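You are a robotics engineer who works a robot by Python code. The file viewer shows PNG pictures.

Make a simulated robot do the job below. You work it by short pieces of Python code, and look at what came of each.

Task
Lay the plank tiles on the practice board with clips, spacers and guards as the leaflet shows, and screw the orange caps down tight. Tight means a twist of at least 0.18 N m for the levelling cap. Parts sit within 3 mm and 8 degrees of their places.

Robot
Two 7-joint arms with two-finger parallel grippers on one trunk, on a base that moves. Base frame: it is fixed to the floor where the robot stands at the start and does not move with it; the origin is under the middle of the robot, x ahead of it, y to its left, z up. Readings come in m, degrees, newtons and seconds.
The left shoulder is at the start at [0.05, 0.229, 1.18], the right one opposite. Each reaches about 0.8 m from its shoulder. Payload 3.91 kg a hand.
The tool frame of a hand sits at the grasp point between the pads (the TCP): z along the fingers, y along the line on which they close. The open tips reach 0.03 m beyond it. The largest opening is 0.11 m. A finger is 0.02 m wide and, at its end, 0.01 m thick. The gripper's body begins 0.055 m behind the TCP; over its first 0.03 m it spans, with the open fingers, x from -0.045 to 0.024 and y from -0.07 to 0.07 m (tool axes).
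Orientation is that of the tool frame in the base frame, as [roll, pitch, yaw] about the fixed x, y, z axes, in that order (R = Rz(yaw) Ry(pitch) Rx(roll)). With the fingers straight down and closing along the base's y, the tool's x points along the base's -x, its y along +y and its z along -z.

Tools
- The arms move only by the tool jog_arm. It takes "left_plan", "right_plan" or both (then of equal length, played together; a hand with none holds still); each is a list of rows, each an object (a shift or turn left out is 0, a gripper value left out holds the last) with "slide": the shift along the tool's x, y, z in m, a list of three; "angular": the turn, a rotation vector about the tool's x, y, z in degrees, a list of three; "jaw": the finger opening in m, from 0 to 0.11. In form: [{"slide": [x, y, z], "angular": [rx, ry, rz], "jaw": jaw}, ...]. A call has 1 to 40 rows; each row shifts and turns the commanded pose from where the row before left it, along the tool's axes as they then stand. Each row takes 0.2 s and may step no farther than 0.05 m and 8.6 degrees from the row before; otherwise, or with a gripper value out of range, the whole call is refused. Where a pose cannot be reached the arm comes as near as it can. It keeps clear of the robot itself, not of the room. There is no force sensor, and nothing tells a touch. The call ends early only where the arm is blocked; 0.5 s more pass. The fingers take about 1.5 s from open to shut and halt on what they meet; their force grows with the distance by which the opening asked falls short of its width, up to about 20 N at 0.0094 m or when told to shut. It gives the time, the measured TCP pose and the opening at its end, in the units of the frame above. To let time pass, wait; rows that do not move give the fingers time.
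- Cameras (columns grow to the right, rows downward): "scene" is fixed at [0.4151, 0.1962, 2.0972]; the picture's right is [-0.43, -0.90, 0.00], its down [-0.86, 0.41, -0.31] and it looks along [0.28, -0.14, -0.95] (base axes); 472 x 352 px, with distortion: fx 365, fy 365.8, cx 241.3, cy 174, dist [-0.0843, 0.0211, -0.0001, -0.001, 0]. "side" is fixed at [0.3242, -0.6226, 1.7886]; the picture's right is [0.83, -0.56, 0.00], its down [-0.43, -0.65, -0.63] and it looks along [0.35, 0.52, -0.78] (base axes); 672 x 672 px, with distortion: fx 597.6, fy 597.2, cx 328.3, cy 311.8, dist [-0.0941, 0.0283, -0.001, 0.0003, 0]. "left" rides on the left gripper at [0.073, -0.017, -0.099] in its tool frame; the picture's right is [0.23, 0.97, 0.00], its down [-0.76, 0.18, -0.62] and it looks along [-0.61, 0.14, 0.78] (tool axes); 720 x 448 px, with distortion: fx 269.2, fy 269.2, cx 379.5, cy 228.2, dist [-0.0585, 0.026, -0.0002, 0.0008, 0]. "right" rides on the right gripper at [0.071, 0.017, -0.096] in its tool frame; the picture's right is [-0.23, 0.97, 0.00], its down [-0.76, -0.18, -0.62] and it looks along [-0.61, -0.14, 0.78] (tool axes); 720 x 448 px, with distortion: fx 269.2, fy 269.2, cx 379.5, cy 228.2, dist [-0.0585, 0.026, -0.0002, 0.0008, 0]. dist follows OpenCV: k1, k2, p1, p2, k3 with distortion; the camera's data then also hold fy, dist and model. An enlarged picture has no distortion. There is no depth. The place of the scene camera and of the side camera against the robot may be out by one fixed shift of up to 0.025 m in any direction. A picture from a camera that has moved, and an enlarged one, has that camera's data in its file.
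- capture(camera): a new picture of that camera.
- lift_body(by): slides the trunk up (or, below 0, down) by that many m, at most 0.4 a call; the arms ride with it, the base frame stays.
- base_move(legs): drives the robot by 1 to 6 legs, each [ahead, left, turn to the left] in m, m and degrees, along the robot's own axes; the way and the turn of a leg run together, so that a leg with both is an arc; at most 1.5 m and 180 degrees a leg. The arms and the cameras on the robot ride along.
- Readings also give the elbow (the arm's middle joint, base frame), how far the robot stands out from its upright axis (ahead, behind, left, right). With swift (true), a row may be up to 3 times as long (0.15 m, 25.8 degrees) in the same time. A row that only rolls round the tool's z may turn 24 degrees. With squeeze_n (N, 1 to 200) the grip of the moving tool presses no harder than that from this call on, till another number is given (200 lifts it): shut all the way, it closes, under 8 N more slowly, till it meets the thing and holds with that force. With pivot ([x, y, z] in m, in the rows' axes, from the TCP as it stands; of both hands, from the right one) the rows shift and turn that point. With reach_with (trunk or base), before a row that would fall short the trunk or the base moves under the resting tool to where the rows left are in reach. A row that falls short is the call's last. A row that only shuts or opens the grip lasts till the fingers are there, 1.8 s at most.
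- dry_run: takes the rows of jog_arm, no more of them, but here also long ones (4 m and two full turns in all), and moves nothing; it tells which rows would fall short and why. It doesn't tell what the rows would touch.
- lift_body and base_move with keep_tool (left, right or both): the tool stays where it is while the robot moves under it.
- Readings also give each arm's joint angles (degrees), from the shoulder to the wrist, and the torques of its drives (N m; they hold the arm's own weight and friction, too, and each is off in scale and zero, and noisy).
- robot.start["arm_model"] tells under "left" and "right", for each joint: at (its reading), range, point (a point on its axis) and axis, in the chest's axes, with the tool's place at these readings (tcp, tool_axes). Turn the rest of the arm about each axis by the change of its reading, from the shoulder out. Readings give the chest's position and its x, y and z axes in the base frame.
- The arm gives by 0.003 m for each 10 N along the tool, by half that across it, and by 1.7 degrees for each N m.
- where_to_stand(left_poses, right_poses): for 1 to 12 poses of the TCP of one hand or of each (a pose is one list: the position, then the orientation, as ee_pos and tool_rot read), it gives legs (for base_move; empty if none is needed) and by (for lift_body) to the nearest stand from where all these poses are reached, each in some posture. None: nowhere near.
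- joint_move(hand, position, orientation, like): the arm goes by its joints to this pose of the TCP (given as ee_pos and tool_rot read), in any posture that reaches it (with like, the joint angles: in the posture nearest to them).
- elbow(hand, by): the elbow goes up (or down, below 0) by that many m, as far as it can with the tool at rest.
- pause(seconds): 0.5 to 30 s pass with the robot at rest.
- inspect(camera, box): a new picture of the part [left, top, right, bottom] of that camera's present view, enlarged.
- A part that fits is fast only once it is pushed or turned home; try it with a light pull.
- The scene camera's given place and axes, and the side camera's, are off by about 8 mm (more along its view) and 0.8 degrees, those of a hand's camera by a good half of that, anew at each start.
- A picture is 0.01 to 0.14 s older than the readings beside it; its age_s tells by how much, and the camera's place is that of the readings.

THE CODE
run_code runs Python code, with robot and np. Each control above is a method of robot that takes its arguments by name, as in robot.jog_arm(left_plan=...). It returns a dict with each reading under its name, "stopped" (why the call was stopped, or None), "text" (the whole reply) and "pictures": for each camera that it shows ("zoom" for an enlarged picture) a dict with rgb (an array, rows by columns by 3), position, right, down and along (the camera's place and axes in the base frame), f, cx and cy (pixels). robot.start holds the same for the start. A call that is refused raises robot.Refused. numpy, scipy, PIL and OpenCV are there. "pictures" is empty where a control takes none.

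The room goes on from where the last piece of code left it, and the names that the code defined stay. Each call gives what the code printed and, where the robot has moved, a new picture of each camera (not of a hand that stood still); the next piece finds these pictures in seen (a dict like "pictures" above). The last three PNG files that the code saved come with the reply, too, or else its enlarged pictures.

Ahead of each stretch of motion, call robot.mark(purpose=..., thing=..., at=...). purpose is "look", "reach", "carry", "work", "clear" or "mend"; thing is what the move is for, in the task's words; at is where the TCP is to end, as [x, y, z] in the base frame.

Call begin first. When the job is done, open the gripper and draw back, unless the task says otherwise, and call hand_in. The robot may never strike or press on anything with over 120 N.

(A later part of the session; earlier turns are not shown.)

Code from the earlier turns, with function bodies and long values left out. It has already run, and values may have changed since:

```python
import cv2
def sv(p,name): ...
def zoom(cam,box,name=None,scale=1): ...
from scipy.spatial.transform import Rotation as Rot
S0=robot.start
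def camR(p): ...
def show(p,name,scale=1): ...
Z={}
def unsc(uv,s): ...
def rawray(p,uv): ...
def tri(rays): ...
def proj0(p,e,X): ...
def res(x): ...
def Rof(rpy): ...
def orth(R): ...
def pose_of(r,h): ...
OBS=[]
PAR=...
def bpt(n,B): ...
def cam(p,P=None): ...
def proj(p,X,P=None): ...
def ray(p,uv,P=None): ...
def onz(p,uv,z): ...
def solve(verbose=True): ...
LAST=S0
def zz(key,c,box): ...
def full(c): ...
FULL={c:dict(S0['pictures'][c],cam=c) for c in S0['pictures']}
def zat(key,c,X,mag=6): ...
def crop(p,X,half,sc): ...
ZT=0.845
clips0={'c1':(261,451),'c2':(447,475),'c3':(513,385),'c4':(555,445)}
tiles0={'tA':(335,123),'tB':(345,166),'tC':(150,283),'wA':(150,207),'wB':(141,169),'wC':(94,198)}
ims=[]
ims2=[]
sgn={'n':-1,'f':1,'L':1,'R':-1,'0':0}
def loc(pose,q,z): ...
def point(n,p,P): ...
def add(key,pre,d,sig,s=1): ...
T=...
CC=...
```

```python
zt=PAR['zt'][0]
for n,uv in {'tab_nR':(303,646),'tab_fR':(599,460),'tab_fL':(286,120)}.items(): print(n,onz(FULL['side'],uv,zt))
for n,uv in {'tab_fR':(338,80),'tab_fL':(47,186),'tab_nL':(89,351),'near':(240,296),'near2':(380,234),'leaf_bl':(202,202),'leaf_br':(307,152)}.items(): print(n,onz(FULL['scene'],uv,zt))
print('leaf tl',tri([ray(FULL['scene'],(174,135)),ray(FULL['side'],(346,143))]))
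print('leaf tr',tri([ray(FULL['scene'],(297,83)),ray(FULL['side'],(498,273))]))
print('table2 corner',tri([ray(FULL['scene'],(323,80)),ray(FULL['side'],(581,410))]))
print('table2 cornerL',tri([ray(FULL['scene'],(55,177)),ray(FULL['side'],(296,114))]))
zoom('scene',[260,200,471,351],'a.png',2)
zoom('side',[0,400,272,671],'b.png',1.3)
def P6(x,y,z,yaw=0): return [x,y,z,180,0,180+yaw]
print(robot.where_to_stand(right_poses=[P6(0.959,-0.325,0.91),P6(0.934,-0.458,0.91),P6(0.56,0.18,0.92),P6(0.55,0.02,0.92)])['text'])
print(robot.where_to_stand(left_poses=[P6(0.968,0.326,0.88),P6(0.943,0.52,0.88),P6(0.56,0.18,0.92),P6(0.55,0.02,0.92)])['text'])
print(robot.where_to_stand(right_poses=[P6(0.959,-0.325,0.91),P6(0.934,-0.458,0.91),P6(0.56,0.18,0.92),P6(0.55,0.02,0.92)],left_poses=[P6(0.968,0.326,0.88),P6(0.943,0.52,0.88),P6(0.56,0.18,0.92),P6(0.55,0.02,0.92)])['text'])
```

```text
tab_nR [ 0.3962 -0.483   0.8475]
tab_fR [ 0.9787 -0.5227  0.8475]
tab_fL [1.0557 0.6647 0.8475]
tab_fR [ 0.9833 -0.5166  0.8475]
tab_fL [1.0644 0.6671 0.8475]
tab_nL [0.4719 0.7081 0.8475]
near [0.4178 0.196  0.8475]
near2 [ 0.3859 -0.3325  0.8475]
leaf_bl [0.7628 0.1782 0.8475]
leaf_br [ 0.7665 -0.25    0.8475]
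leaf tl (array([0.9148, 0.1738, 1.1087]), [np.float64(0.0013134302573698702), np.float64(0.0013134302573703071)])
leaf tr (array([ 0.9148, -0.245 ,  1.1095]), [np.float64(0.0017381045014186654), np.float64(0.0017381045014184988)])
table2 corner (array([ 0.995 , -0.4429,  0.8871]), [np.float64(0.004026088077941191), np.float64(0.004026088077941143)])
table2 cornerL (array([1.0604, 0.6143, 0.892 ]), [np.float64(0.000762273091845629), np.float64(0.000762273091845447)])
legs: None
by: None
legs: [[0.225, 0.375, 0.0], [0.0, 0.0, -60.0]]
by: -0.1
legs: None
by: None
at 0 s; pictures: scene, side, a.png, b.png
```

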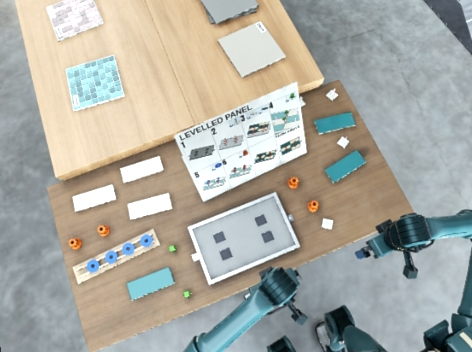

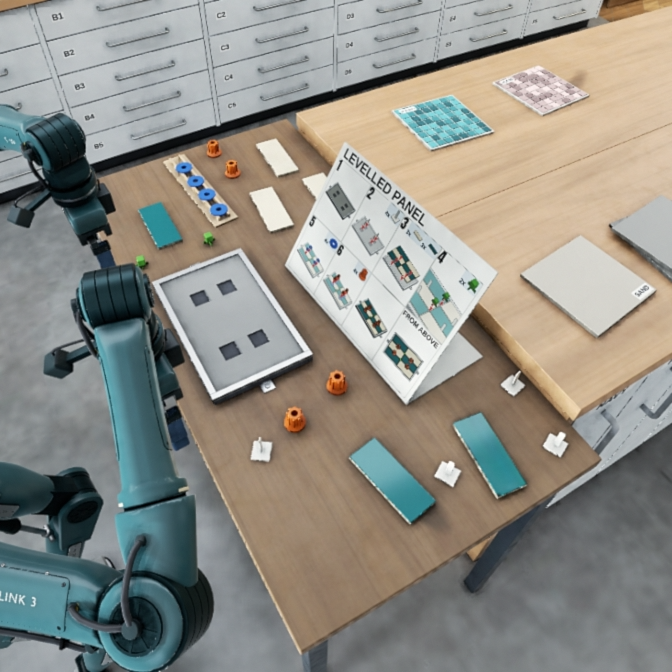

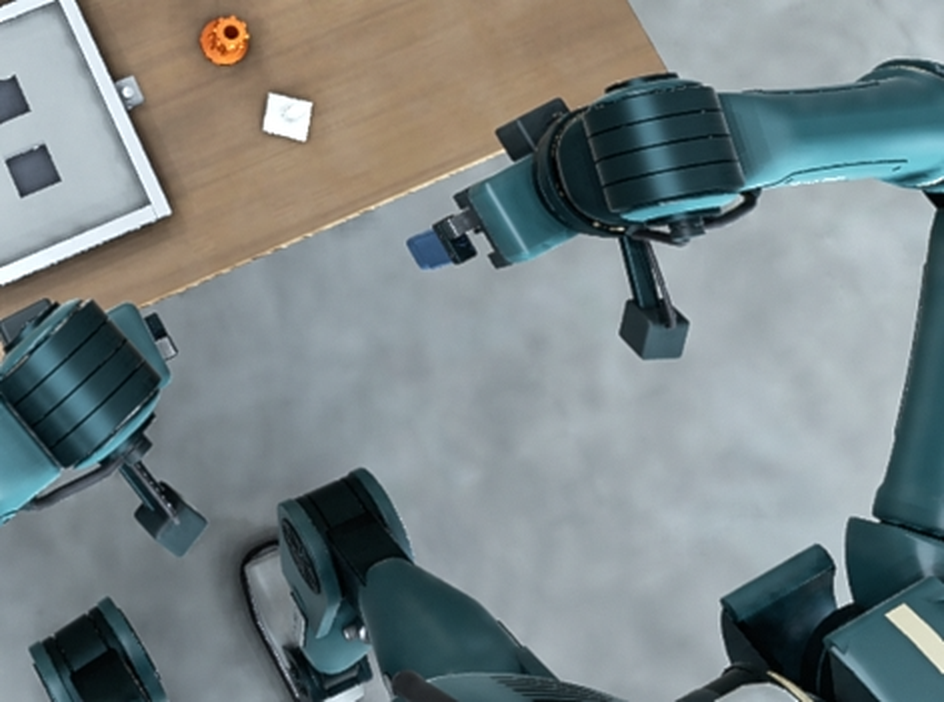

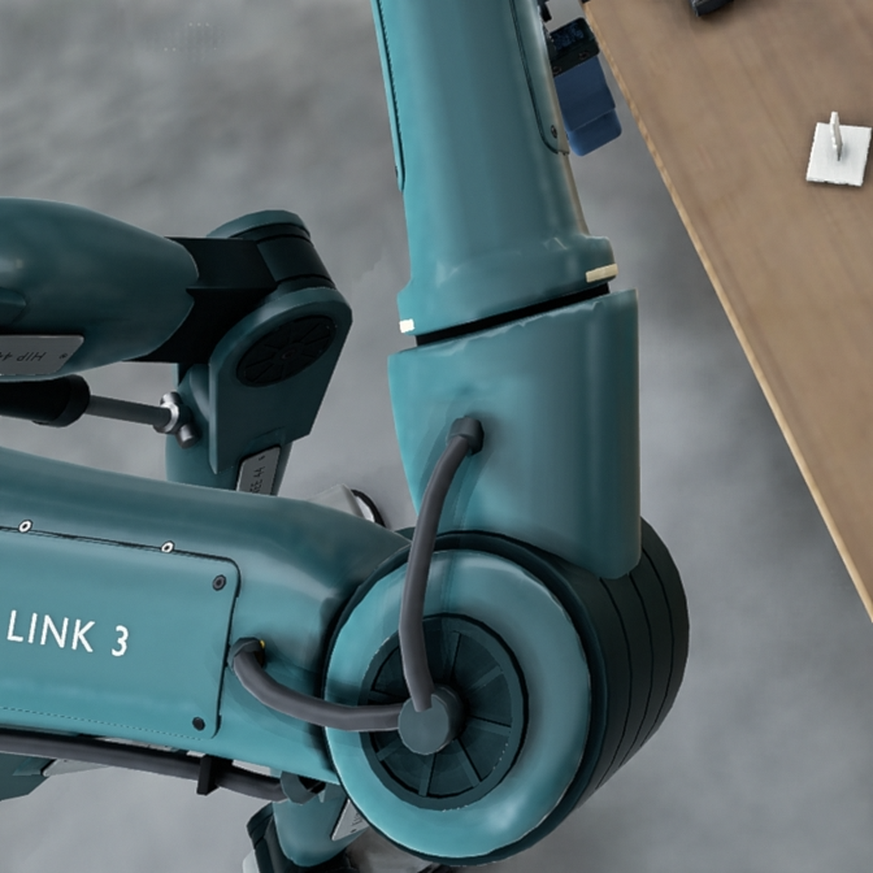

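```python
AM=S0['arm_model']
def rodr(a,th):
    K=np.array([[0,-a[2],a[1]],[a[2],0,-a[0]],[-a[1],a[0],0]]); return np.eye(3)+np.sin(th)*K+(1-np.cos(th))*K@K
for h in AM:
    m=AM[h]; m['ax']=np.array(m['axis'])/np.linalg.norm(m['axis'],axis=1)[:,None]; m['pt']=np.array(m['point']); m['rg']=np.array(m['range'])
def fk(h,q):
    m=AM[h]; R=np.eye(3); t=np.zeros(3); pts=[];axs=[]
    for i in range(7):
        pts.append(R@m['pt'][i]+t); axs.append(R@m['ax'][i])
        Ri=rodr(m['ax'][i],np.radians(q[i]-m['at'][i])); t=t+R@(m['pt'][i]-Ri@m['pt'][i]); R=R@Ri
    return R@np.array(m['tcp'])+t,R@np.array(m['tool_axes']).T,np.array(pts),np.array(axs)
def Rz(d): return Rot.from_euler('z',d,degrees=True).as_matrix()
def Rdown(psi,lean=0,roll=0): return Rof([180,0,180+psi])@Rot.from_euler('y',lean,degrees=True).as_matrix()@Rot.from_euler('x',roll,degrees=True).as_matrix()
def ik(h,X,R,stand,q0,it=80):
    Rb=Rz(stand[2]); Xc=Rb.T@(np.array(X)-np.array([stand[0],stand[1],stand[3]])); Rc=Rb.T@R
    q=np.array(q0,float); rg=AM[h]['rg']; mid=rg.mean(1); half=(rg[:,1]-rg[:,0])/2
    for i in range(it):
        x,Rq,pts,axs=fk(h,q)
        e=np.r_[Xc-x,0.3*Rot.from_matrix(Rc@orth(Rq).T).as_rotvec()]
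        J=np.vstack([np.cross(axs,x-pts).T,0.3*axs.T])
        Ji=J.T@np.linalg.inv(J@J.T+1e-4*np.eye(6))
        g=-((q-mid)/half)**7*0.15*(i<it-15)
        dq=Ji@e+(np.eye(7)-Ji@J)@g
        dq*=min(1,0.25/max(1e-9,np.abs(dq).max()))
        q=np.clip(q+np.degrees(dq),rg[:,0],rg[:,1])
    x,Rq,pts,axs=fk(h,q)
    return q,np.linalg.norm(e),np.min(np.minimum(q-rg[:,0],rg[:,1]-q)),(Rb@pts.T).T+np.array([stand[0],stand[1],stand[3]])
for x in (0.75,0.8,0.85,0.9,0.95,1.0,1.05):
    print(x,robot.where_to_stand(right_poses=[P6(x,-0.25,0.92,-90)])['text'].replace('\n',' '),'|',robot.where_to_stand(left_poses=[P6(x,0.33,0.92,90)])['text'].replace('\n',' '))
RP=[P6(0.959,-0.325,0.905,-173),P6(0.934,-0.458,0.905,-71),P6(0.621,0.176,0.92,-94),P6(0.55,0.02,0.92,-94),P6(0.5,-0.183,0.905,-130)]
print(robot.where_to_stand(right_poses=RP)['text'])
print(robot.where_to_stand(right_poses=RP[:2])['text'])
print(robot.where_to_stand(right_poses=RP[:2]+RP[3:])['text'])
```

```text
0.75 legs: [[0.225, 0.0, 0.0]] by: 0.0 | legs: [[0.225, 0.075, 0.0]] by: 0.0
0.8 legs: [[0.225, 0.0, 0.0], [0.0, 0.0, 15.0]] by: 0.0 | legs: [[0.225, 0.0, 0.0], [0.0, 0.0, -15.0]] by: 0.0
0.85 legs: [[0.225, 0.075, 0.0], [0.0, 0.0, 30.0]] by: 0.0 | legs: [[0.225, 0.075, 0.0], [0.0, 0.0, -30.0]] by: 0.0
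0.9 legs: [[0.225, 0.075, 0.0], [0.0, 0.0, 30.0]] by: 0.0 | legs: [[0.225, 0.15, 0.0], [0.0, 0.0, -60.0]] by: -0.2
0.95 legs: [[0.225, -0.15, 0.0], [0.0, 0.0, 90.0]] by: -0.2 | legs: [[0.225, 0.3, 0.0], [0.0, 0.0, -60.0]] by: 0.0
1.0 legs: [[0.6, -0.75, 0.0], [0.0, 0.0, 90.0]] by: 0.0 | legs: [[0.225, 0.3, 0.0], [0.0, 0.0, -60.0]] by: 0.0
1.05 legs: [[0.675, -0.75, 0.0], [0.0, 0.0, 90.0]] by: 0.0 | legs: None by: None
legs: None
by: None
legs: [[0.675, -0.75, 0.0], [0.0, 0.0, 60.0]]
by: 0.0
legs: None
by: None
at 0 s; pictures: scene, side
```

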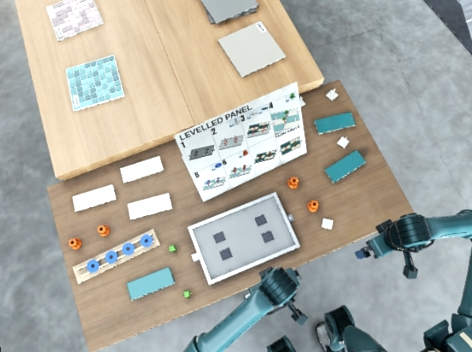

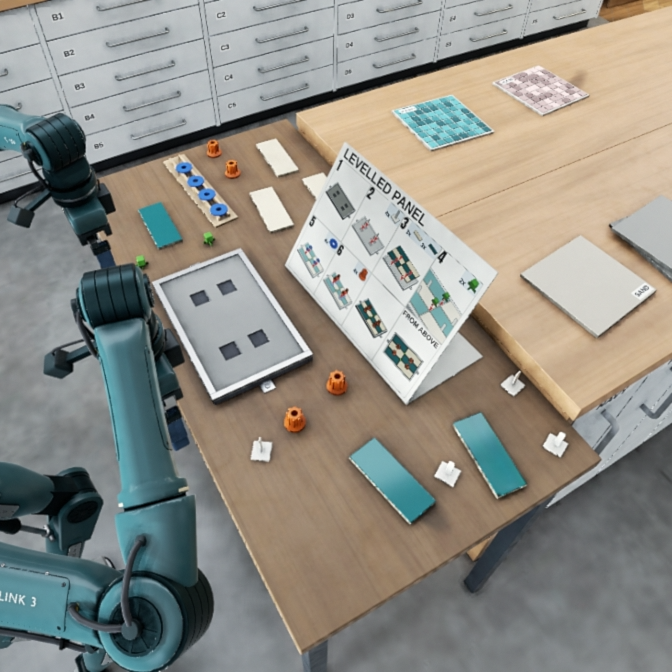

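```python
BYAW=np.degrees(PAR['B'][2])
def bw(u,v,z): # board coords -> base
    return loc(PAR['B'][:3],[u,v],z)
TR={'c1':([0.5,-0.183,0.905],-129.5),'c2':([0.741,-0.392,0.905],-65),'c3':([0.959,-0.325,0.905],-173.4),'c4':([0.934,-0.458,0.905],-71),
'pfL':(bw(.0305,.0766,0.918),BYAW-90),'pnL':(bw(-.0305,.0766,0.918),BYAW-90),'pfR':(bw(.0305,-.0766,0.918),BYAW-90),'pnR':(bw(-.0305,-.0766,0.918),BYAW-90),
'tA':([0.8236,-0.405,0.882],-101),'tB':([0.655,-0.349,0.882],-84),'TfL':(bw(.061,.06,0.897),BYAW-90),'TnL':(bw(-.061,.06,0.897),BYAW-90)}
qR0=np.array(AM['right']['at']); qL0=np.array(AM['left']['at'])
for st in [(0.2,-0.2,55,1.18),(0.2,-0.2,65,1.18),(0.2,-0.22,75,1.18),(0.2,-0.2,55,1.10),(0.2,-0.2,65,1.10),(0.21,-0.18,45,1.12)]:
    print(st)
    for k,(X,psi) in TR.items():
        q,e,mg,pts=ik('right',X,Rdown(psi),st,[60,50,-60,70,-70,80,0])
        print('  ',k,q.round(0),'err %.4f margin %.0f'%(e,mg),'elbow',pts[3].round(2))
```

```text
(0.2, -0.2, 55, 1.18)
   c1 [  47.   81.  -79.  144. -122.   85.   83.] err 0.1140 margin 0 elbow [ 0.69 -0.42  1.14]
   c2 [ 41. 125. -86. 117. -80.  45. -71.] err 0.0000 margin 22 elbow [ 0.57 -0.53  1.3 ]
   c3 [ 50.  86. -64.  59. -85.  77.  20.] err 0.0000 margin 38 elbow [ 0.69 -0.44  1.16]
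   c4 [  41.  100.  -76.   59.  -64.   66. -100.] err 0.0000 margin 47 elbow [ 0.66 -0.48  1.21]
   pfL [ 84.  25. -94.  73. -93.  82.  17.] err 0.0000 margin 33 elbow [ 0.67 -0.12  1.15]
   pnL [ 85.  21. -96.  79. -93.  82.  27.] err 0.0000 margin 33 elbow [ 0.66 -0.1   1.15]
   pfR [ 81.  52. -92. 112. -99.  83.  29.] err 0.0000 margin 32 elbow [ 0.72 -0.25  1.15]
   pnR [  82.   45.  -95.  117. -100.   83.   41.] err 0.0000 margin 27 elbow [ 0.72 -0.22  1.15]
   tA [ 37. 114. -82.  96. -70.  48. -47.] err 0.0000 margin 33 elbow [ 0.62 -0.51  1.27]
   tB [  32.  124.  -86.  135. -103.   36.  -22.] err 0.0000 margin 9 elbow [ 0.59 -0.51  1.32]
   TfL [ 81.  29. -93.  73. -95.  81.  14.] err 0.0000 margin 34 elbow [ 0.68 -0.14  1.14]
   TnL [ 82.  21. -96.  85. -96.  81.  34.] err 0.0000 margin 34 elbow [ 0.66 -0.1   1.14]
(0.2, -0.2, 65, 1.18)
   c1 [  34.  106.  -77.  144. -129.   68.   85.] err 0.1980 margin 0 elbow [ 0.69 -0.41  1.24]
   c2 [ 35. 135. -99. 117. -66.  31. -85.] err 0.0000 margin 12 elbow [ 0.59 -0.46  1.35]
   c3 [ 35. 102. -73.  63. -61.  63.  13.] err 0.0000 margin 45 elbow [ 0.7  -0.4   1.22]
   c4 [  50.  110. -100.   58.  -48.   60. -109.] err 0.0000 margin 37 elbow [ 0.67 -0.44  1.23]
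   pfL [ 83.  41. -92.  86. -95.  82.  24.] err 0.0000 margin 33 elbow [ 0.7  -0.11  1.15]
   pnL [ 84.  37. -94.  91. -95.  82.  34.] err 0.0000 margin 33 elbow [ 0.69 -0.09  1.15]
   pfR [  72.   67.  -84.  121. -101.   85.   32.] err 0.0000 margin 23 elbow [ 0.74 -0.25  1.14]
   pnR [  76.   60.  -89.  126. -102.   85.   45.] err 0.0000 margin 18 elbow [ 0.73 -0.21  1.14]
   tA [ 39. 123. -98.  96. -57.  39. -60.] err 0.0000 margin 24 elbow [ 0.63 -0.45  1.3 ]
   tB [  21.  133.  -98.  135. -105.   16.  -21.] err 0.0000 margin 9 elbow [ 0.62 -0.42  1.36]
   TfL [ 79.  46. -90.  86. -97.  81.  20.] err 0.0000 margin 34 elbow [ 0.71 -0.13  1.14]
   TnL [ 81.  36. -95.  96. -98.  81.  40.] err 0.0000 margin 34 elbow [ 0.69 -0.09  1.14]
(0.2, -0.22, 75, 1.18)
   c1 [  35.  127.  -89.  144. -134.   55.   85.] err 0.2593 margin 0 elbow [ 0.66 -0.39  1.32]
   c2 [  31.  139. -111.  116.  -45.   22. -104.] err 0.0000 margin 8 elbow [ 0.61 -0.4   1.37]
   c3 [ 36. 111. -93.  63. -42.  55.   4.] err 0.0000 margin 36 elbow [ 0.71 -0.36  1.25]
   c4 [  71.  122. -115.   57.  -56.   63. -110.] err 0.0000 margin 25 elbow [ 0.66 -0.44  1.22]
   pfL [ 80.  55. -89.  92. -96.  83.  26.] err 0.0000 margin 32 elbow [ 0.72 -0.11  1.15]
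   pnL [ 81.  49. -91.  97. -97.  83.  36.] err 0.0000 margin 32 elbow [ 0.7  -0.08  1.15]
   pfR [  61.   80.  -74.  125. -101.   83.   34.] err 0.0000 margin 19 elbow [ 0.74 -0.24  1.15]
   pnR [  67.   72.  -81.  131. -103.   85.   47.] err 0.0000 margin 13 elbow [ 0.74 -0.2   1.14]
   tA [  42.  130. -112.   95.  -45.   34.  -70.] err 0.0000 margin 17 elbow [ 0.64 -0.42  1.31]
   tB [  23.  136. -112.  135. -112.    7.  -15.] err 0.0000 margin 9 elbow [ 0.63 -0.38  1.37]
   TfL [ 75.  59. -86.  92. -98.  81.  22.] err 0.0000 margin 34 elbow [ 0.72 -0.13  1.13]
   TnL [  78.   48.  -91.  101. -100.   82.   43.] err 0.0000 margin 33 elbow [ 0.7  -0.08  1.13]
(0.2, -0.2, 55, 1.1)
   c1 [ 63.  86. -65. 144. -92.  91.  81.] err 0.1416 margin 0 elbow [ 0.69 -0.44  1.09]
   c2 [ 58. 133. -80. 120. -78.  68. -73.] err 0.0000 margin 14 elbow [ 0.52 -0.56  1.21]
   c3 [ 58.  89. -59.  62. -90.  90.  21.] err 0.0000 margin 25 elbow [ 0.68 -0.45  1.1 ]
   c4 [ 45. 106. -67.  62. -70.  78. -98.] err 0.0000 margin 37 elbow [ 0.64 -0.5   1.15]
   pfL [ 95.  25. -98.  75. -84.  86.  18.] err 0.0000 margin 29 elbow [ 0.67 -0.12  1.13]
   pnL [ 96.  21. -98.  80. -83.  85.  27.] err 0.0000 margin 30 elbow [ 0.66 -0.1   1.13]
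   pfR [ 96.  52. -96. 113. -87.  88.  30.] err 0.0000 margin 27 elbow [ 0.72 -0.26  1.12]
   pnR [ 97.  46. -97. 119. -86.  86.  41.] err 0.0000 margin 25 elbow [ 0.72 -0.22  1.13]
   tA [ 48. 121. -77. 100. -72.  64. -47.] err 0.0000 margin 26 elbow [ 0.58 -0.53  1.2 ]
   tB [ 56. 136. -83. 140. -87.  60. -37.] err 0.0000 margin 4 elbow [ 0.5  -0.56  1.22]
   TfL [ 92.  30. -96.  76. -87.  86.  15.] err 0.0000 margin 29 elbow [ 0.69 -0.14  1.11]
   TnL [ 94.  21. -98.  87. -86.  84.  34.] err 0.0000 margin 31 elbow [ 0.66 -0.1   1.12]
(0.2, -0.2, 65, 1.1)
   c1 [ 64. 130. -68. 144. -86.  74.  61.] err 0.2385 margin 0 elbow [ 0.59 -0.5   1.19]
   c2 [ 54. 147. -90. 119. -72.  59. -83.] err 0.0009 margin 0 elbow [ 0.51 -0.51  1.24]
   c3 [ 38. 108. -65.  65. -65.  74.  15.] err 0.0000 margin 39 elbow [ 0.68 -0.42  1.17]
   c4 [  53.  117.  -88.   61.  -60.   72. -105.] err 0.0000 margin 30 elbow [ 0.64 -0.46  1.18]
   pfL [ 96.  42. -97.  87. -86.  87.  24.] err 0.0000 margin 28 elbow [ 0.71 -0.11  1.12]
   pnL [ 96.  37. -98.  93. -85.  86.  34.] err 0.0000 margin 29 elbow [ 0.69 -0.09  1.13]
   pfR [ 90.  68. -88. 122. -89.  91.  33.] err 0.0000 margin 22 elbow [ 0.74 -0.25  1.1 ]
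   pnR [ 94.  61. -93. 128. -88.  89.  46.] err 0.0000 margin 16 elbow [ 0.74 -0.21  1.11]
   tA [ 49. 133. -91. 100. -64.  57. -56.] err 0.0000 margin 14 elbow [ 0.58 -0.49  1.23]
   tB [ 31. 147. -92. 140. -73.  32. -53.] err 0.0332 margin 0 elbow [ 0.54 -0.45  1.31]
   TfL [ 92.  47. -95.  88. -89.  87.  20.] err 0.0000 margin 28 elbow [ 0.72 -0.14  1.1 ]
   TnL [ 94.  37. -97.  99. -88.  85.  40.] err 0.0000 margin 30 elbow [ 0.69 -0.09  1.11]
(0.21, -0.18, 45, 1.12)
   c1 [  76.   71.  -85.  144. -100.   91.   82.] err 0.1099 margin 0 elbow [ 0.69 -0.43  1.09]
   c2 [ 49. 120. -71. 119. -81.  66. -70.] err 0.0000 margin 25 elbow [ 0.53 -0.57  1.21]
   c3 [ 76.  75. -76.  58. -93.  89.  21.] err 0.0000 margin 26 elbow [ 0.68 -0.45  1.1 ]
   c4 [ 56.  90. -62.  60. -87.  85. -95.] err 0.0000 margin 30 elbow [ 0.64 -0.51  1.12]
   pfL [ 93.  12. -97.  68. -85.  85.  14.] err 0.0000 margin 30 elbow [ 0.66 -0.12  1.13]
   pnL [ 94.   9. -98.  75. -85.  84.  24.] err 0.0000 margin 31 elbow [ 0.65 -0.11  1.14]
   pfR [ 94.  40. -97. 109. -89.  85.  27.] err 0.0000 margin 30 elbow [ 0.71 -0.26  1.13]
   pnR [ 95.  34. -98. 115. -88.  84.  39.] err 0.0000 margin 29 elbow [ 0.71 -0.23  1.14]
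   tA [ 45. 108. -67.  98. -80.  68. -43.] err 0.0000 margin 39 elbow [ 0.59 -0.55  1.18]
   tB [ 47. 122. -74. 138. -92.  59. -31.] err 0.0000 margin 6 elbow [ 0.53 -0.57  1.23]
   TfL [ 90.  17. -96.  69. -88.  84.  11.] err 0.0000 margin 31 elbow [ 0.67 -0.14  1.12]
   TnL [ 91.   9. -98.  82. -88.  83.  31.] err 0.0000 margin 32 elbow [ 0.65 -0.11  1.12]
at 0 s; pictures: none, as the robot has not moved
```

```python
from scipy.spatial.transform import Slerp
CMD={h:(pose_of(S0,h)[0],Rdown(0)) for h in('left','right')}
JAW={'left':0.11,'right':0.11}
LOG=[]
def psi_of(R): return np.degrees(np.arctan2(-R[1,0],-R[0,0]))
def tilt_of(R): return np.degrees([R[0,2],R[1,2]])
def path(start,wps,blend=0.04,vmax=0.04,wmax=7.5,vend=0.008,vstart=0.015):
    """wps: list of (pos, rotvec-free spec (psi,lean,roll)); psi is unwrapped. Returns dense-sampled rows as poses."""
    P=[np.array(start[0],float)]+[np.array(w[0],float) for w in wps]
    Rs=[start[1]]+[w[1] for w in wps]
    # dense polyline with rounded corners; s = waypoint index parameter
    pts=[P[0]];ss=[0.0]
    def line(a,b,s0,s1):
        for t in np.linspace(0,1,60)[1:]: pts.append(a+(b-a)*t); ss.append(s0+(s1-s0)*t)
    cur=P[0];cs=0.0
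    for i in range(1,len(P)-1):
        l0=np.linalg.norm(P[i]-P[i-1]);l1=np.linalg.norm(P[i+1]-P[i])
        bl=blend[i-1] if hasattr(blend,'__len__') else blend
        f0=min(0.5,bl/max(l0,1e-6));f1=min(0.5,bl/max(l1,1e-6))
        a=P[i]+(P[i-1]-P[i])*f0;b=P[i]+(P[i+1]-P[i])*f1
        line(cur,a,cs,i-f0)
        for t in np.linspace(0,1,40)[1:]:
            pts.append((1-t)**2*a+2*t*(1-t)*P[i]+t*t*b); ss.append((1-t)**2*(i-f0)+2*t*(1-t)*i+t*t*(i+f1))
        cur=b;cs=i+f1
    line(cur,P[-1],cs,len(P)-1)
    pts=np.array(pts);ss=np.clip(np.array(ss),0,len(P)-1)
    RR=Slerp(np.arange(len(P)),Rot.from_matrix(np.array(Rs)))
    rr=RR(ss); dl=np.linalg.norm(np.diff(pts,axis=0),axis=1); da=np.degrees((rr[:-1].inv()*rr[1:]).magnitude())
    d=np.maximum(dl,da*vmax/wmax)+1e-9; c=np.r_[0,np.cumsum(d)]; m=(c[:-1]+c[1:])/2
    v=np.minimum(vmax,np.minimum(np.sqrt(vstart**2+2*0.012*m),np.sqrt(vend**2+2*0.007*(c[-1]-m))))
    T=np.r_[0,np.cumsum(d/v)]; n=max(1,int(np.ceil(T[-1])))
    tt=np.linspace(0,T[-1],n+1)[1:]
    X=np.array([np.interp(tt,T,pts[:,k]) for k in range(3)]).T
    return list(zip(X,RR(np.clip(np.interp(tt,T,ss),0,len(P)-1)).as_matrix()))
def torows(start,poses,jaws=None):
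    rows=[];t,R=start
    for i,(X,Rn) in enumerate(poses):
        row={'slide':[float(a) for a in R.T@(X-t)],'angular':[float(a) for a in Rot.from_matrix(R.T@Rn).as_rotvec(degrees=True)]}
        if jaws is not None and jaws[i] is not None: row['jaw']=float(jaws[i])
        rows.append(row);t,R=X,Rn
    return rows
def report(h):
    t,R=pose_of(LAST,h); c=CMD[h]
    print(h,'t=%.1f'%LAST['time_s'],'pos',t,'psi %.1f'%psi_of(R),'tilt',tilt_of(R).round(2),'| meas-cmd mm',((t-c[0])*1000).round(1),'deg',Rot.from_matrix(R@c[1].T).as_rotvec(degrees=True).round(2),'jaw',LAST[h+'_gripper_width'],'\n   q',LAST[h+'_joint angles'],'tau',LAST[h+'_joint torques'],'stopped',LAST['stopped'])
def run(h,poses,jaws=None,quiet=False,**kw):
    global LAST
    for i in range(0,len(poses),40):
        ps=poses[i:i+40]; js=None if jaws is None else jaws[i:i+40]
        r=robot.jog_arm(**{h+'_plan':torows(CMD[h],ps,js)},**kw); LAST=r; LOG.append(r)
        CMD[h]=ps[-1]
        if js is not None:
            for j in js:
                if j is not None: JAW[h]=j
        if r['stopped']:
            print('STOPPED',r['stopped'],r['text']); report(h); raise RuntimeError('stopped')
    if not quiet: report(h)
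    return r
def dry(h,poses):
    for i in range(0,min(len(poses),40),40): print(robot.dry_run(**{h+'_plan':torows(CMD[h],poses[:40])})['text'])
def go(h,wps,jaw=None,jaw_at=0,quiet=False,test=False,kw={},**k):
    ps=path(CMD[h],wps,**k)
    if test: print(len(ps),'rows'); return dry(h,ps)
    js=[None]*len(ps)
    if jaw is not None: js[min(len(ps)-1,int(jaw_at*len(ps)))]=jaw
    return run(h,ps,js,quiet,**kw)
def grip(h,w,**kw): return run(h,[CMD[h]],[w],**kw)
wp=[([0.5,-0.183,0.95],Rdown(-129.5))]
go('right',wp,test=True)
```

```text
20 rows
every row is in reach
at 0 s; pictures: scene, side
```

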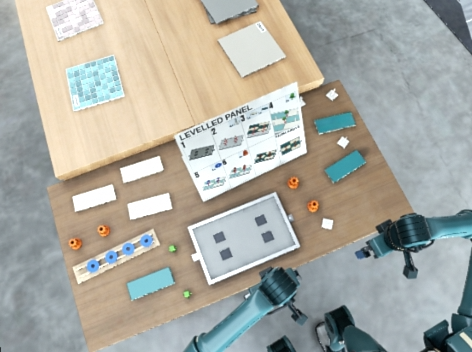

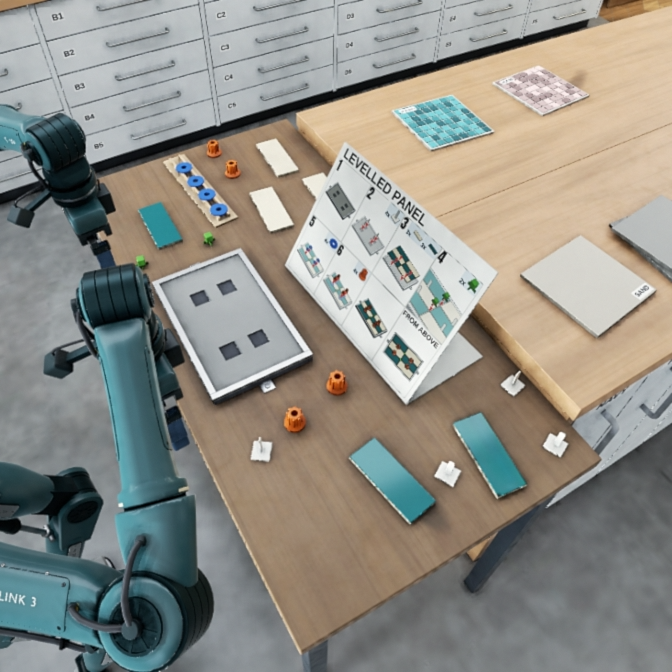

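```python
oth0={'k1':(313,206),'k2':(293,183),'k3':(103,231),'k4':(75,244),'s1':(172,248),'s2':(187,294)}
ims=[];ims2=[]
for k,uv in oth0.items():
    X=onz(FULL['scene'],uv,zt+0.015); print(k,X)
    hs=100 if k[0]=='k' else 66.667
    p=zat('t','side',X); Z[k+'_side']=crop(p,X,100 if k[0]=='k' else 62.5,1.25 if k[0]=='k' else 2); ims.append(Z[k+'_side']['rgb'])
    p=zat('t','scene',X); Z[k+'_scene']=crop(p,X,62.5,2); ims2.append(Z[k+'_scene']['rgb'])
show(np.vstack([np.hstack(ims),np.hstack(ims2)]),'a.png')
X=onz(FULL['scene'],(120,254),zt+0.015)
show(zat('g_side','side',X),'b.png',1.4); show(zat('g_scene','scene',X,5),'c.png',2)
```

```text
k1 [ 0.5759 -0.1647  0.8625]
k2 [ 0.6806 -0.1414  0.8625]
k3 [0.8136 0.5286 0.8625]
k4 [0.8132 0.6322 0.8625]
s1 [0.6573 0.3349 0.8625]
s2 [0.4986 0.3489 0.8625]
at 0 s; pictures: a.png, b.png, c.png
```

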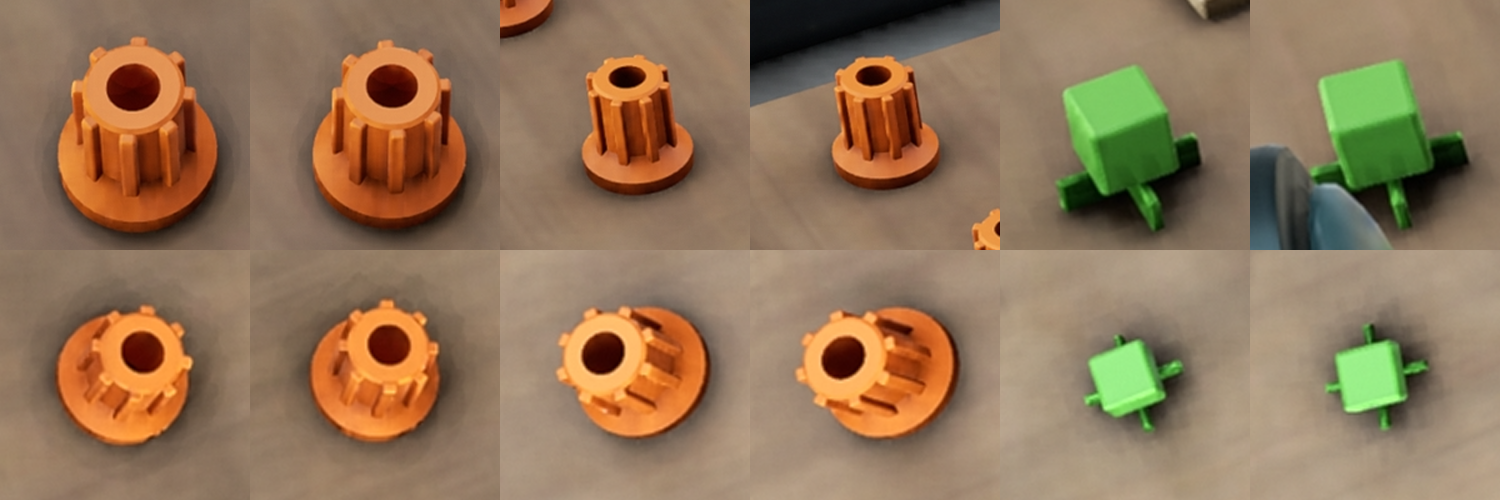

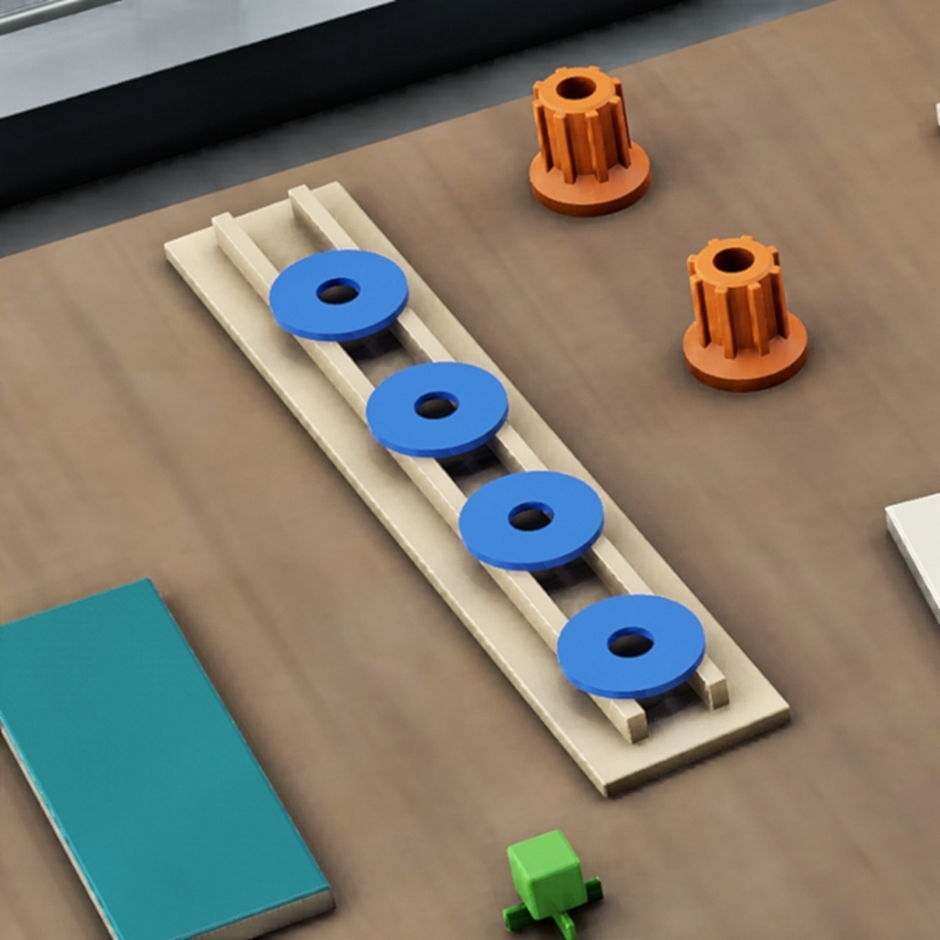

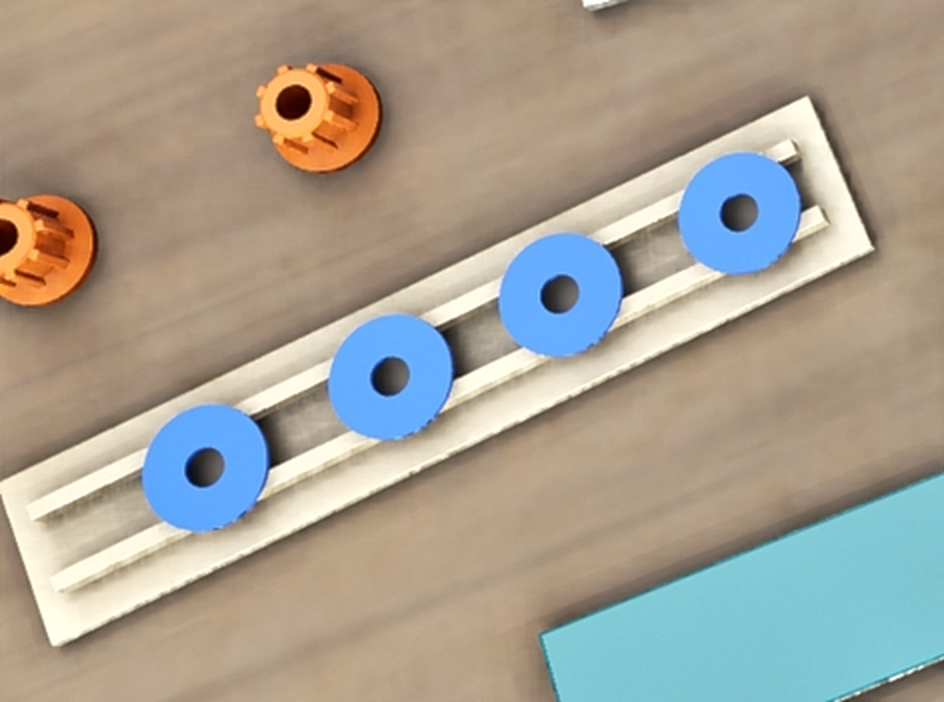

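```python
pts={'k1':((133,86),(142,101)),'k2':((142,85),(139,96)),'k3':((127,76),(103,102)),'k4':((122,75),(93,107)),'s1':((115,101),(122,122)),'s2':((118,95),(118,125))}
for k,(a,b) in pts.items():
    X,e=tri([ray(Z[k+'_side'],a),ray(Z[k+'_scene'],b)]); PAR[k]=X; print(k,X,round(e[0],4),'h',round(X[2]-zt,4))
    OBS.append((k+'_side',k,np.array(a,float),1.5)); OBS.append((k+'_scene',k,np.array(b,float),2.0))
for k,(a,b) in {'g4':((339,291),(204,467)),'g3':((436,405),(389,376)),'g2':((531,516),(559,294)),'g1':((631,642),(739,213))}.items():
    a=unsc(a,1.4);b=unsc(b,2)
    X,e=tri([ray(Z['g_side'],a),ray(Z['g_scene'],b)]); PAR[k]=X; print(k,X,round(e[0],4),'h',round(X[2]-zt,4))
    OBS.append(('g_side',k,a,1.0)); OBS.append(('g_scene',k,b,1.0))
def dist(p,a,b,z): return np.linalg.norm(onz(p,a,z)-onz(p,b,z))
print('guard dia',dist(Z['g_side'],unsc((558,648),1.4),unsc((705,642),1.4),PAR['g1'][2]),'hole',dist(Z['g_side'],unsc((608,643),1.4),unsc((654,641),1.4),PAR['g1'][2]))
print('cap flange',dist(Z['k1_side'],(58,155),(217,150),zt+0.005),'ribs',dist(Z['k1_side'],(72,88),(196,92),PAR['k1'][2]),'body',dist(Z['k1_side'],(83,86),(184,86),PAR['k1'][2]),'hole',dist(Z['k1_side'],(106,86),(160,86),PAR['k1'][2]))
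for k,t in {'s1':[(120,88),(181,117),(150,178),(88,152)],'s2':[(119,76),(176,115),(135,178),(77,138)]}.items():
    X=np.array([onz(Z[k+'_scene'],a,zt+0.005) for a in t]); d=X[:2]-X[2:]; print(k,X.mean(0),np.linalg.norm(d,axis=1),np.degrees(np.arctan2(d[:,1],d[:,0])))
print('cube',dist(Z['s1_side'],(63,90),(140,64),PAR['s1'][2]))
PAR['c1']=np.array([0.5,-0.183,np.radians(-39.5)]); PAR['c2']=np.array([0.741,-0.392,np.radians(24.8)]);PAR['c3']=np.array([0.959,-0.3255,np.radians(-83.4)]);PAR['c4']=np.array([0.934,-0.458,np.radians(19)])
PAR['CD']=np.array([0.016,0.0175,0.003,0.0495])
def addauto(key,obj,uvs,sig,names=('nL','nR','fL','fR'),s=1):
    for uv in uvs:
        uv=unsc(uv,s); e=[np.linalg.norm(proj(Z[key],point(obj+'_'+n,Z[key],PAR))-uv) for n in names]
        OBS.append((key,obj+'_'+names[int(np.argmin(e))],uv,sig))
for k,(a,b) in CC.items():
    addauto(k+'_side',k,a,2.0); addauto(k+'_scene',k,b,4.0)
addauto('R0_parts','c1',[(594,71),(676,112),(553,143)],1.0,s=1.5)
for k,n,uv in [('c2_side','c2_top',(227,97)),('c2_scene','c2_top',(248,108)),('c4_side','c4_top',(246,107)),('c4_scene','c4_top',(252,108)),('c1_side','c1_top',(188,102))]: OBS.append((k,n,np.array(uv,float),4))
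OBS.append(('R0_parts','k1',unsc((694,331),1.5),0.8));OBS.append(('R0_parts','k2',unsc((777,509),1.5),0.8))
sd=solve(False); print(PAR['zt'],PAR['CD'],PAR['c1'],PAR['B'])
robot.mark(purpose='reach',thing='clip',at=[0.5,-0.183,0.896])
r=go('right',[(np.r_[PAR['c1'][:2],0.945],Rdown(-129.5))],jaw=0.03,jaw_at=0.2)
```

```text
k1 [ 0.5778 -0.1668  0.8821] 0.0 h 0.0346
k2 [ 0.6829 -0.1442  0.882 ] 0.0003 h 0.0344
k3 [0.8165 0.5267 0.8828] 0.0003 h 0.0352
k4 [0.8156 0.6321 0.883 ] 0.0005 h 0.0355
s1 [0.6566 0.3346 0.8696] 0.0005 h 0.0221
s2 [0.4992 0.3496 0.8699] 0.0001 h 0.0224
g4 [0.7163 0.5993 0.8662] 0.0002 h 0.0187
g3 [0.7174 0.5325 0.8664] 0.0004 h 0.0188
g2 [0.7182 0.4704 0.8664] 0.0002 h 0.0189
g1 [0.7172 0.4043 0.8665] 0.0 h 0.019
guard dia 0.04167534446409426 hole 0.013046419832050344
cap flange 0.03799754345677449 ribs 0.02906266889995167 body 0.02364346248460763 hole 0.01264103844013853
s1 [0.6557 0.3344 0.8525] [0.0273 0.0277] [ -4.2978 -95.13  ]
s2 [0.4988 0.3498 0.8525] [0.0276 0.028 ] [ -13.9698 -103.382 ]
cube 0.015522054287394189
[0.8475] [0.016  0.0176 0.0021 0.0481] [ 0.5002 -0.1828 -0.6891] [ 0.5858  0.1011 -0.0642  0.8675  0.1028  0.1644  0.0908  0.1523  0.0305  0.0766  0.0162  0.0045  0.0177]
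right t=4.4 pos [ 0.5004 -0.1813  0.9461] psi -129.5 tilt [ 0. -0.] | meas-cmd mm [0.2 1.5 1.1] deg [0. 0. 0.] jaw 0.03 
   q [85.5, 38.6, -92.5, 91.2, -93.6, 84.7, 2.3] tau [13.43, -2.36, 6.05, 0.91, -0.12, 0.0, 0.11] stopped None
at 4 s; pictures: scene, right, side
```

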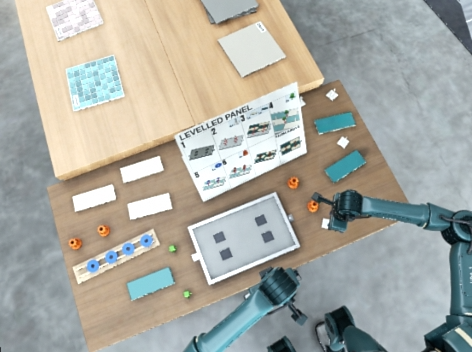

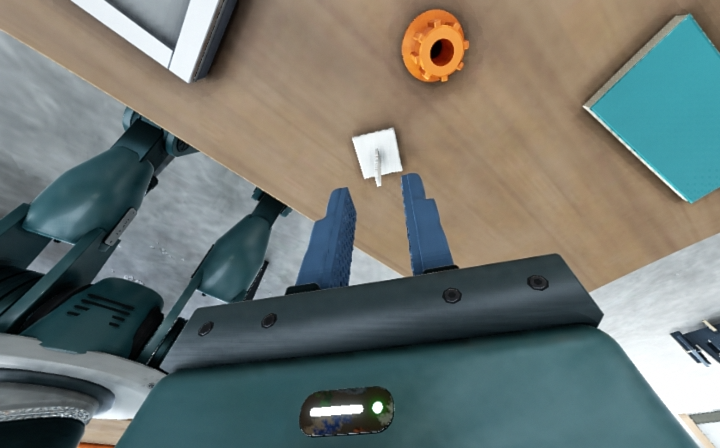

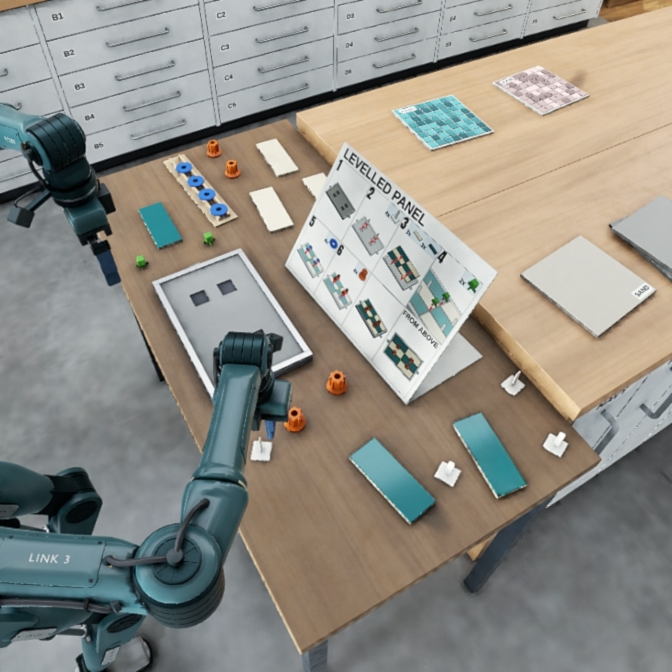

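```python
def over(p,segs=(),dots=(),col=(255,0,0),scale=1):
    im=np.ascontiguousarray(p['rgb'].copy())
    if scale!=1: im=cv2.resize(im,None,fx=scale,fy=scale,interpolation=cv2.INTER_CUBIC)
    f=lambda X: tuple(np.round(((proj(p,X)+0.5)*scale-0.5)*16).astype(int).tolist())
    for a,b in segs: cv2.line(im,f(a),f(b),col,1,cv2.LINE_AA,4)
    for a in dots: cv2.circle(im,f(a),24,col,-1,cv2.LINE_AA,4)
    return im
def tile4(ims,name,cols=2):
    while len(ims)%cols: ims=ims+[np.zeros_like(ims[0])]
    show(np.vstack([np.hstack(ims[i:i+cols]) for i in range(0,len(ims),cols)]),name)
p=seen['right']; t,R=pose_of(LAST,'right'); print(R.T@(p['position']-t),R.T@camR(p),LAST['chest position'],LAST['robot x, y, heading'])
zz('R1_c','right',[315,120,435,195]); zz('R1_f','right',[315,165,435,240]); zz('R1_k','right',[375,5,495,85]); zz('R1_b','right',[100,5,240,92]); zz('R1_t','right',[575,5,719,125]); zz('R1_t2','right',[599,140,719,215])
tile4([Z[k]['rgb'] for k in ('R1_c','R1_f','R1_k','R1_b','R1_t','R1_t2')],'a.png')
for k,n in [('R1_c','c1_nL'),('R1_c','c1_fR'),('R1_k','k1'),('R1_b','O_nR'),('R1_t','tB_nL'),('R1_f','F_++'),('R1_f','F_+-')]: print(k,n,proj(Z[k],point(n,Z[k],PAR)))
print(Z['R1_c']['position'],p['position'])
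```

```text
[ 0.0713  0.0175 -0.095 ] [[-0.2273 -0.7628 -0.6056]
 [ 0.9739 -0.1768 -0.1427]
 [ 0.0018 -0.6221  0.7829]] [0.0006, 0.0003, 1.1841] [-0.0006, -0.0027, -0.3]
R1_c c1_nL [239.6784 100.1867]
R1_c c1_fR [535.7374 295.4011]
R1_k k1 [413.0537 257.1269]
R1_b O_nR [473.9925 396.4279]
R1_t tB_nL [164.5147 381.5772]
R1_f F_++ [517.1328  73.339 ]
R1_f F_+- [207.6489 137.7155]
[ 0.5593 -0.1374  1.0411] [ 0.5593 -0.1374  1.0411]
at 4 s; pictures: a.png
```

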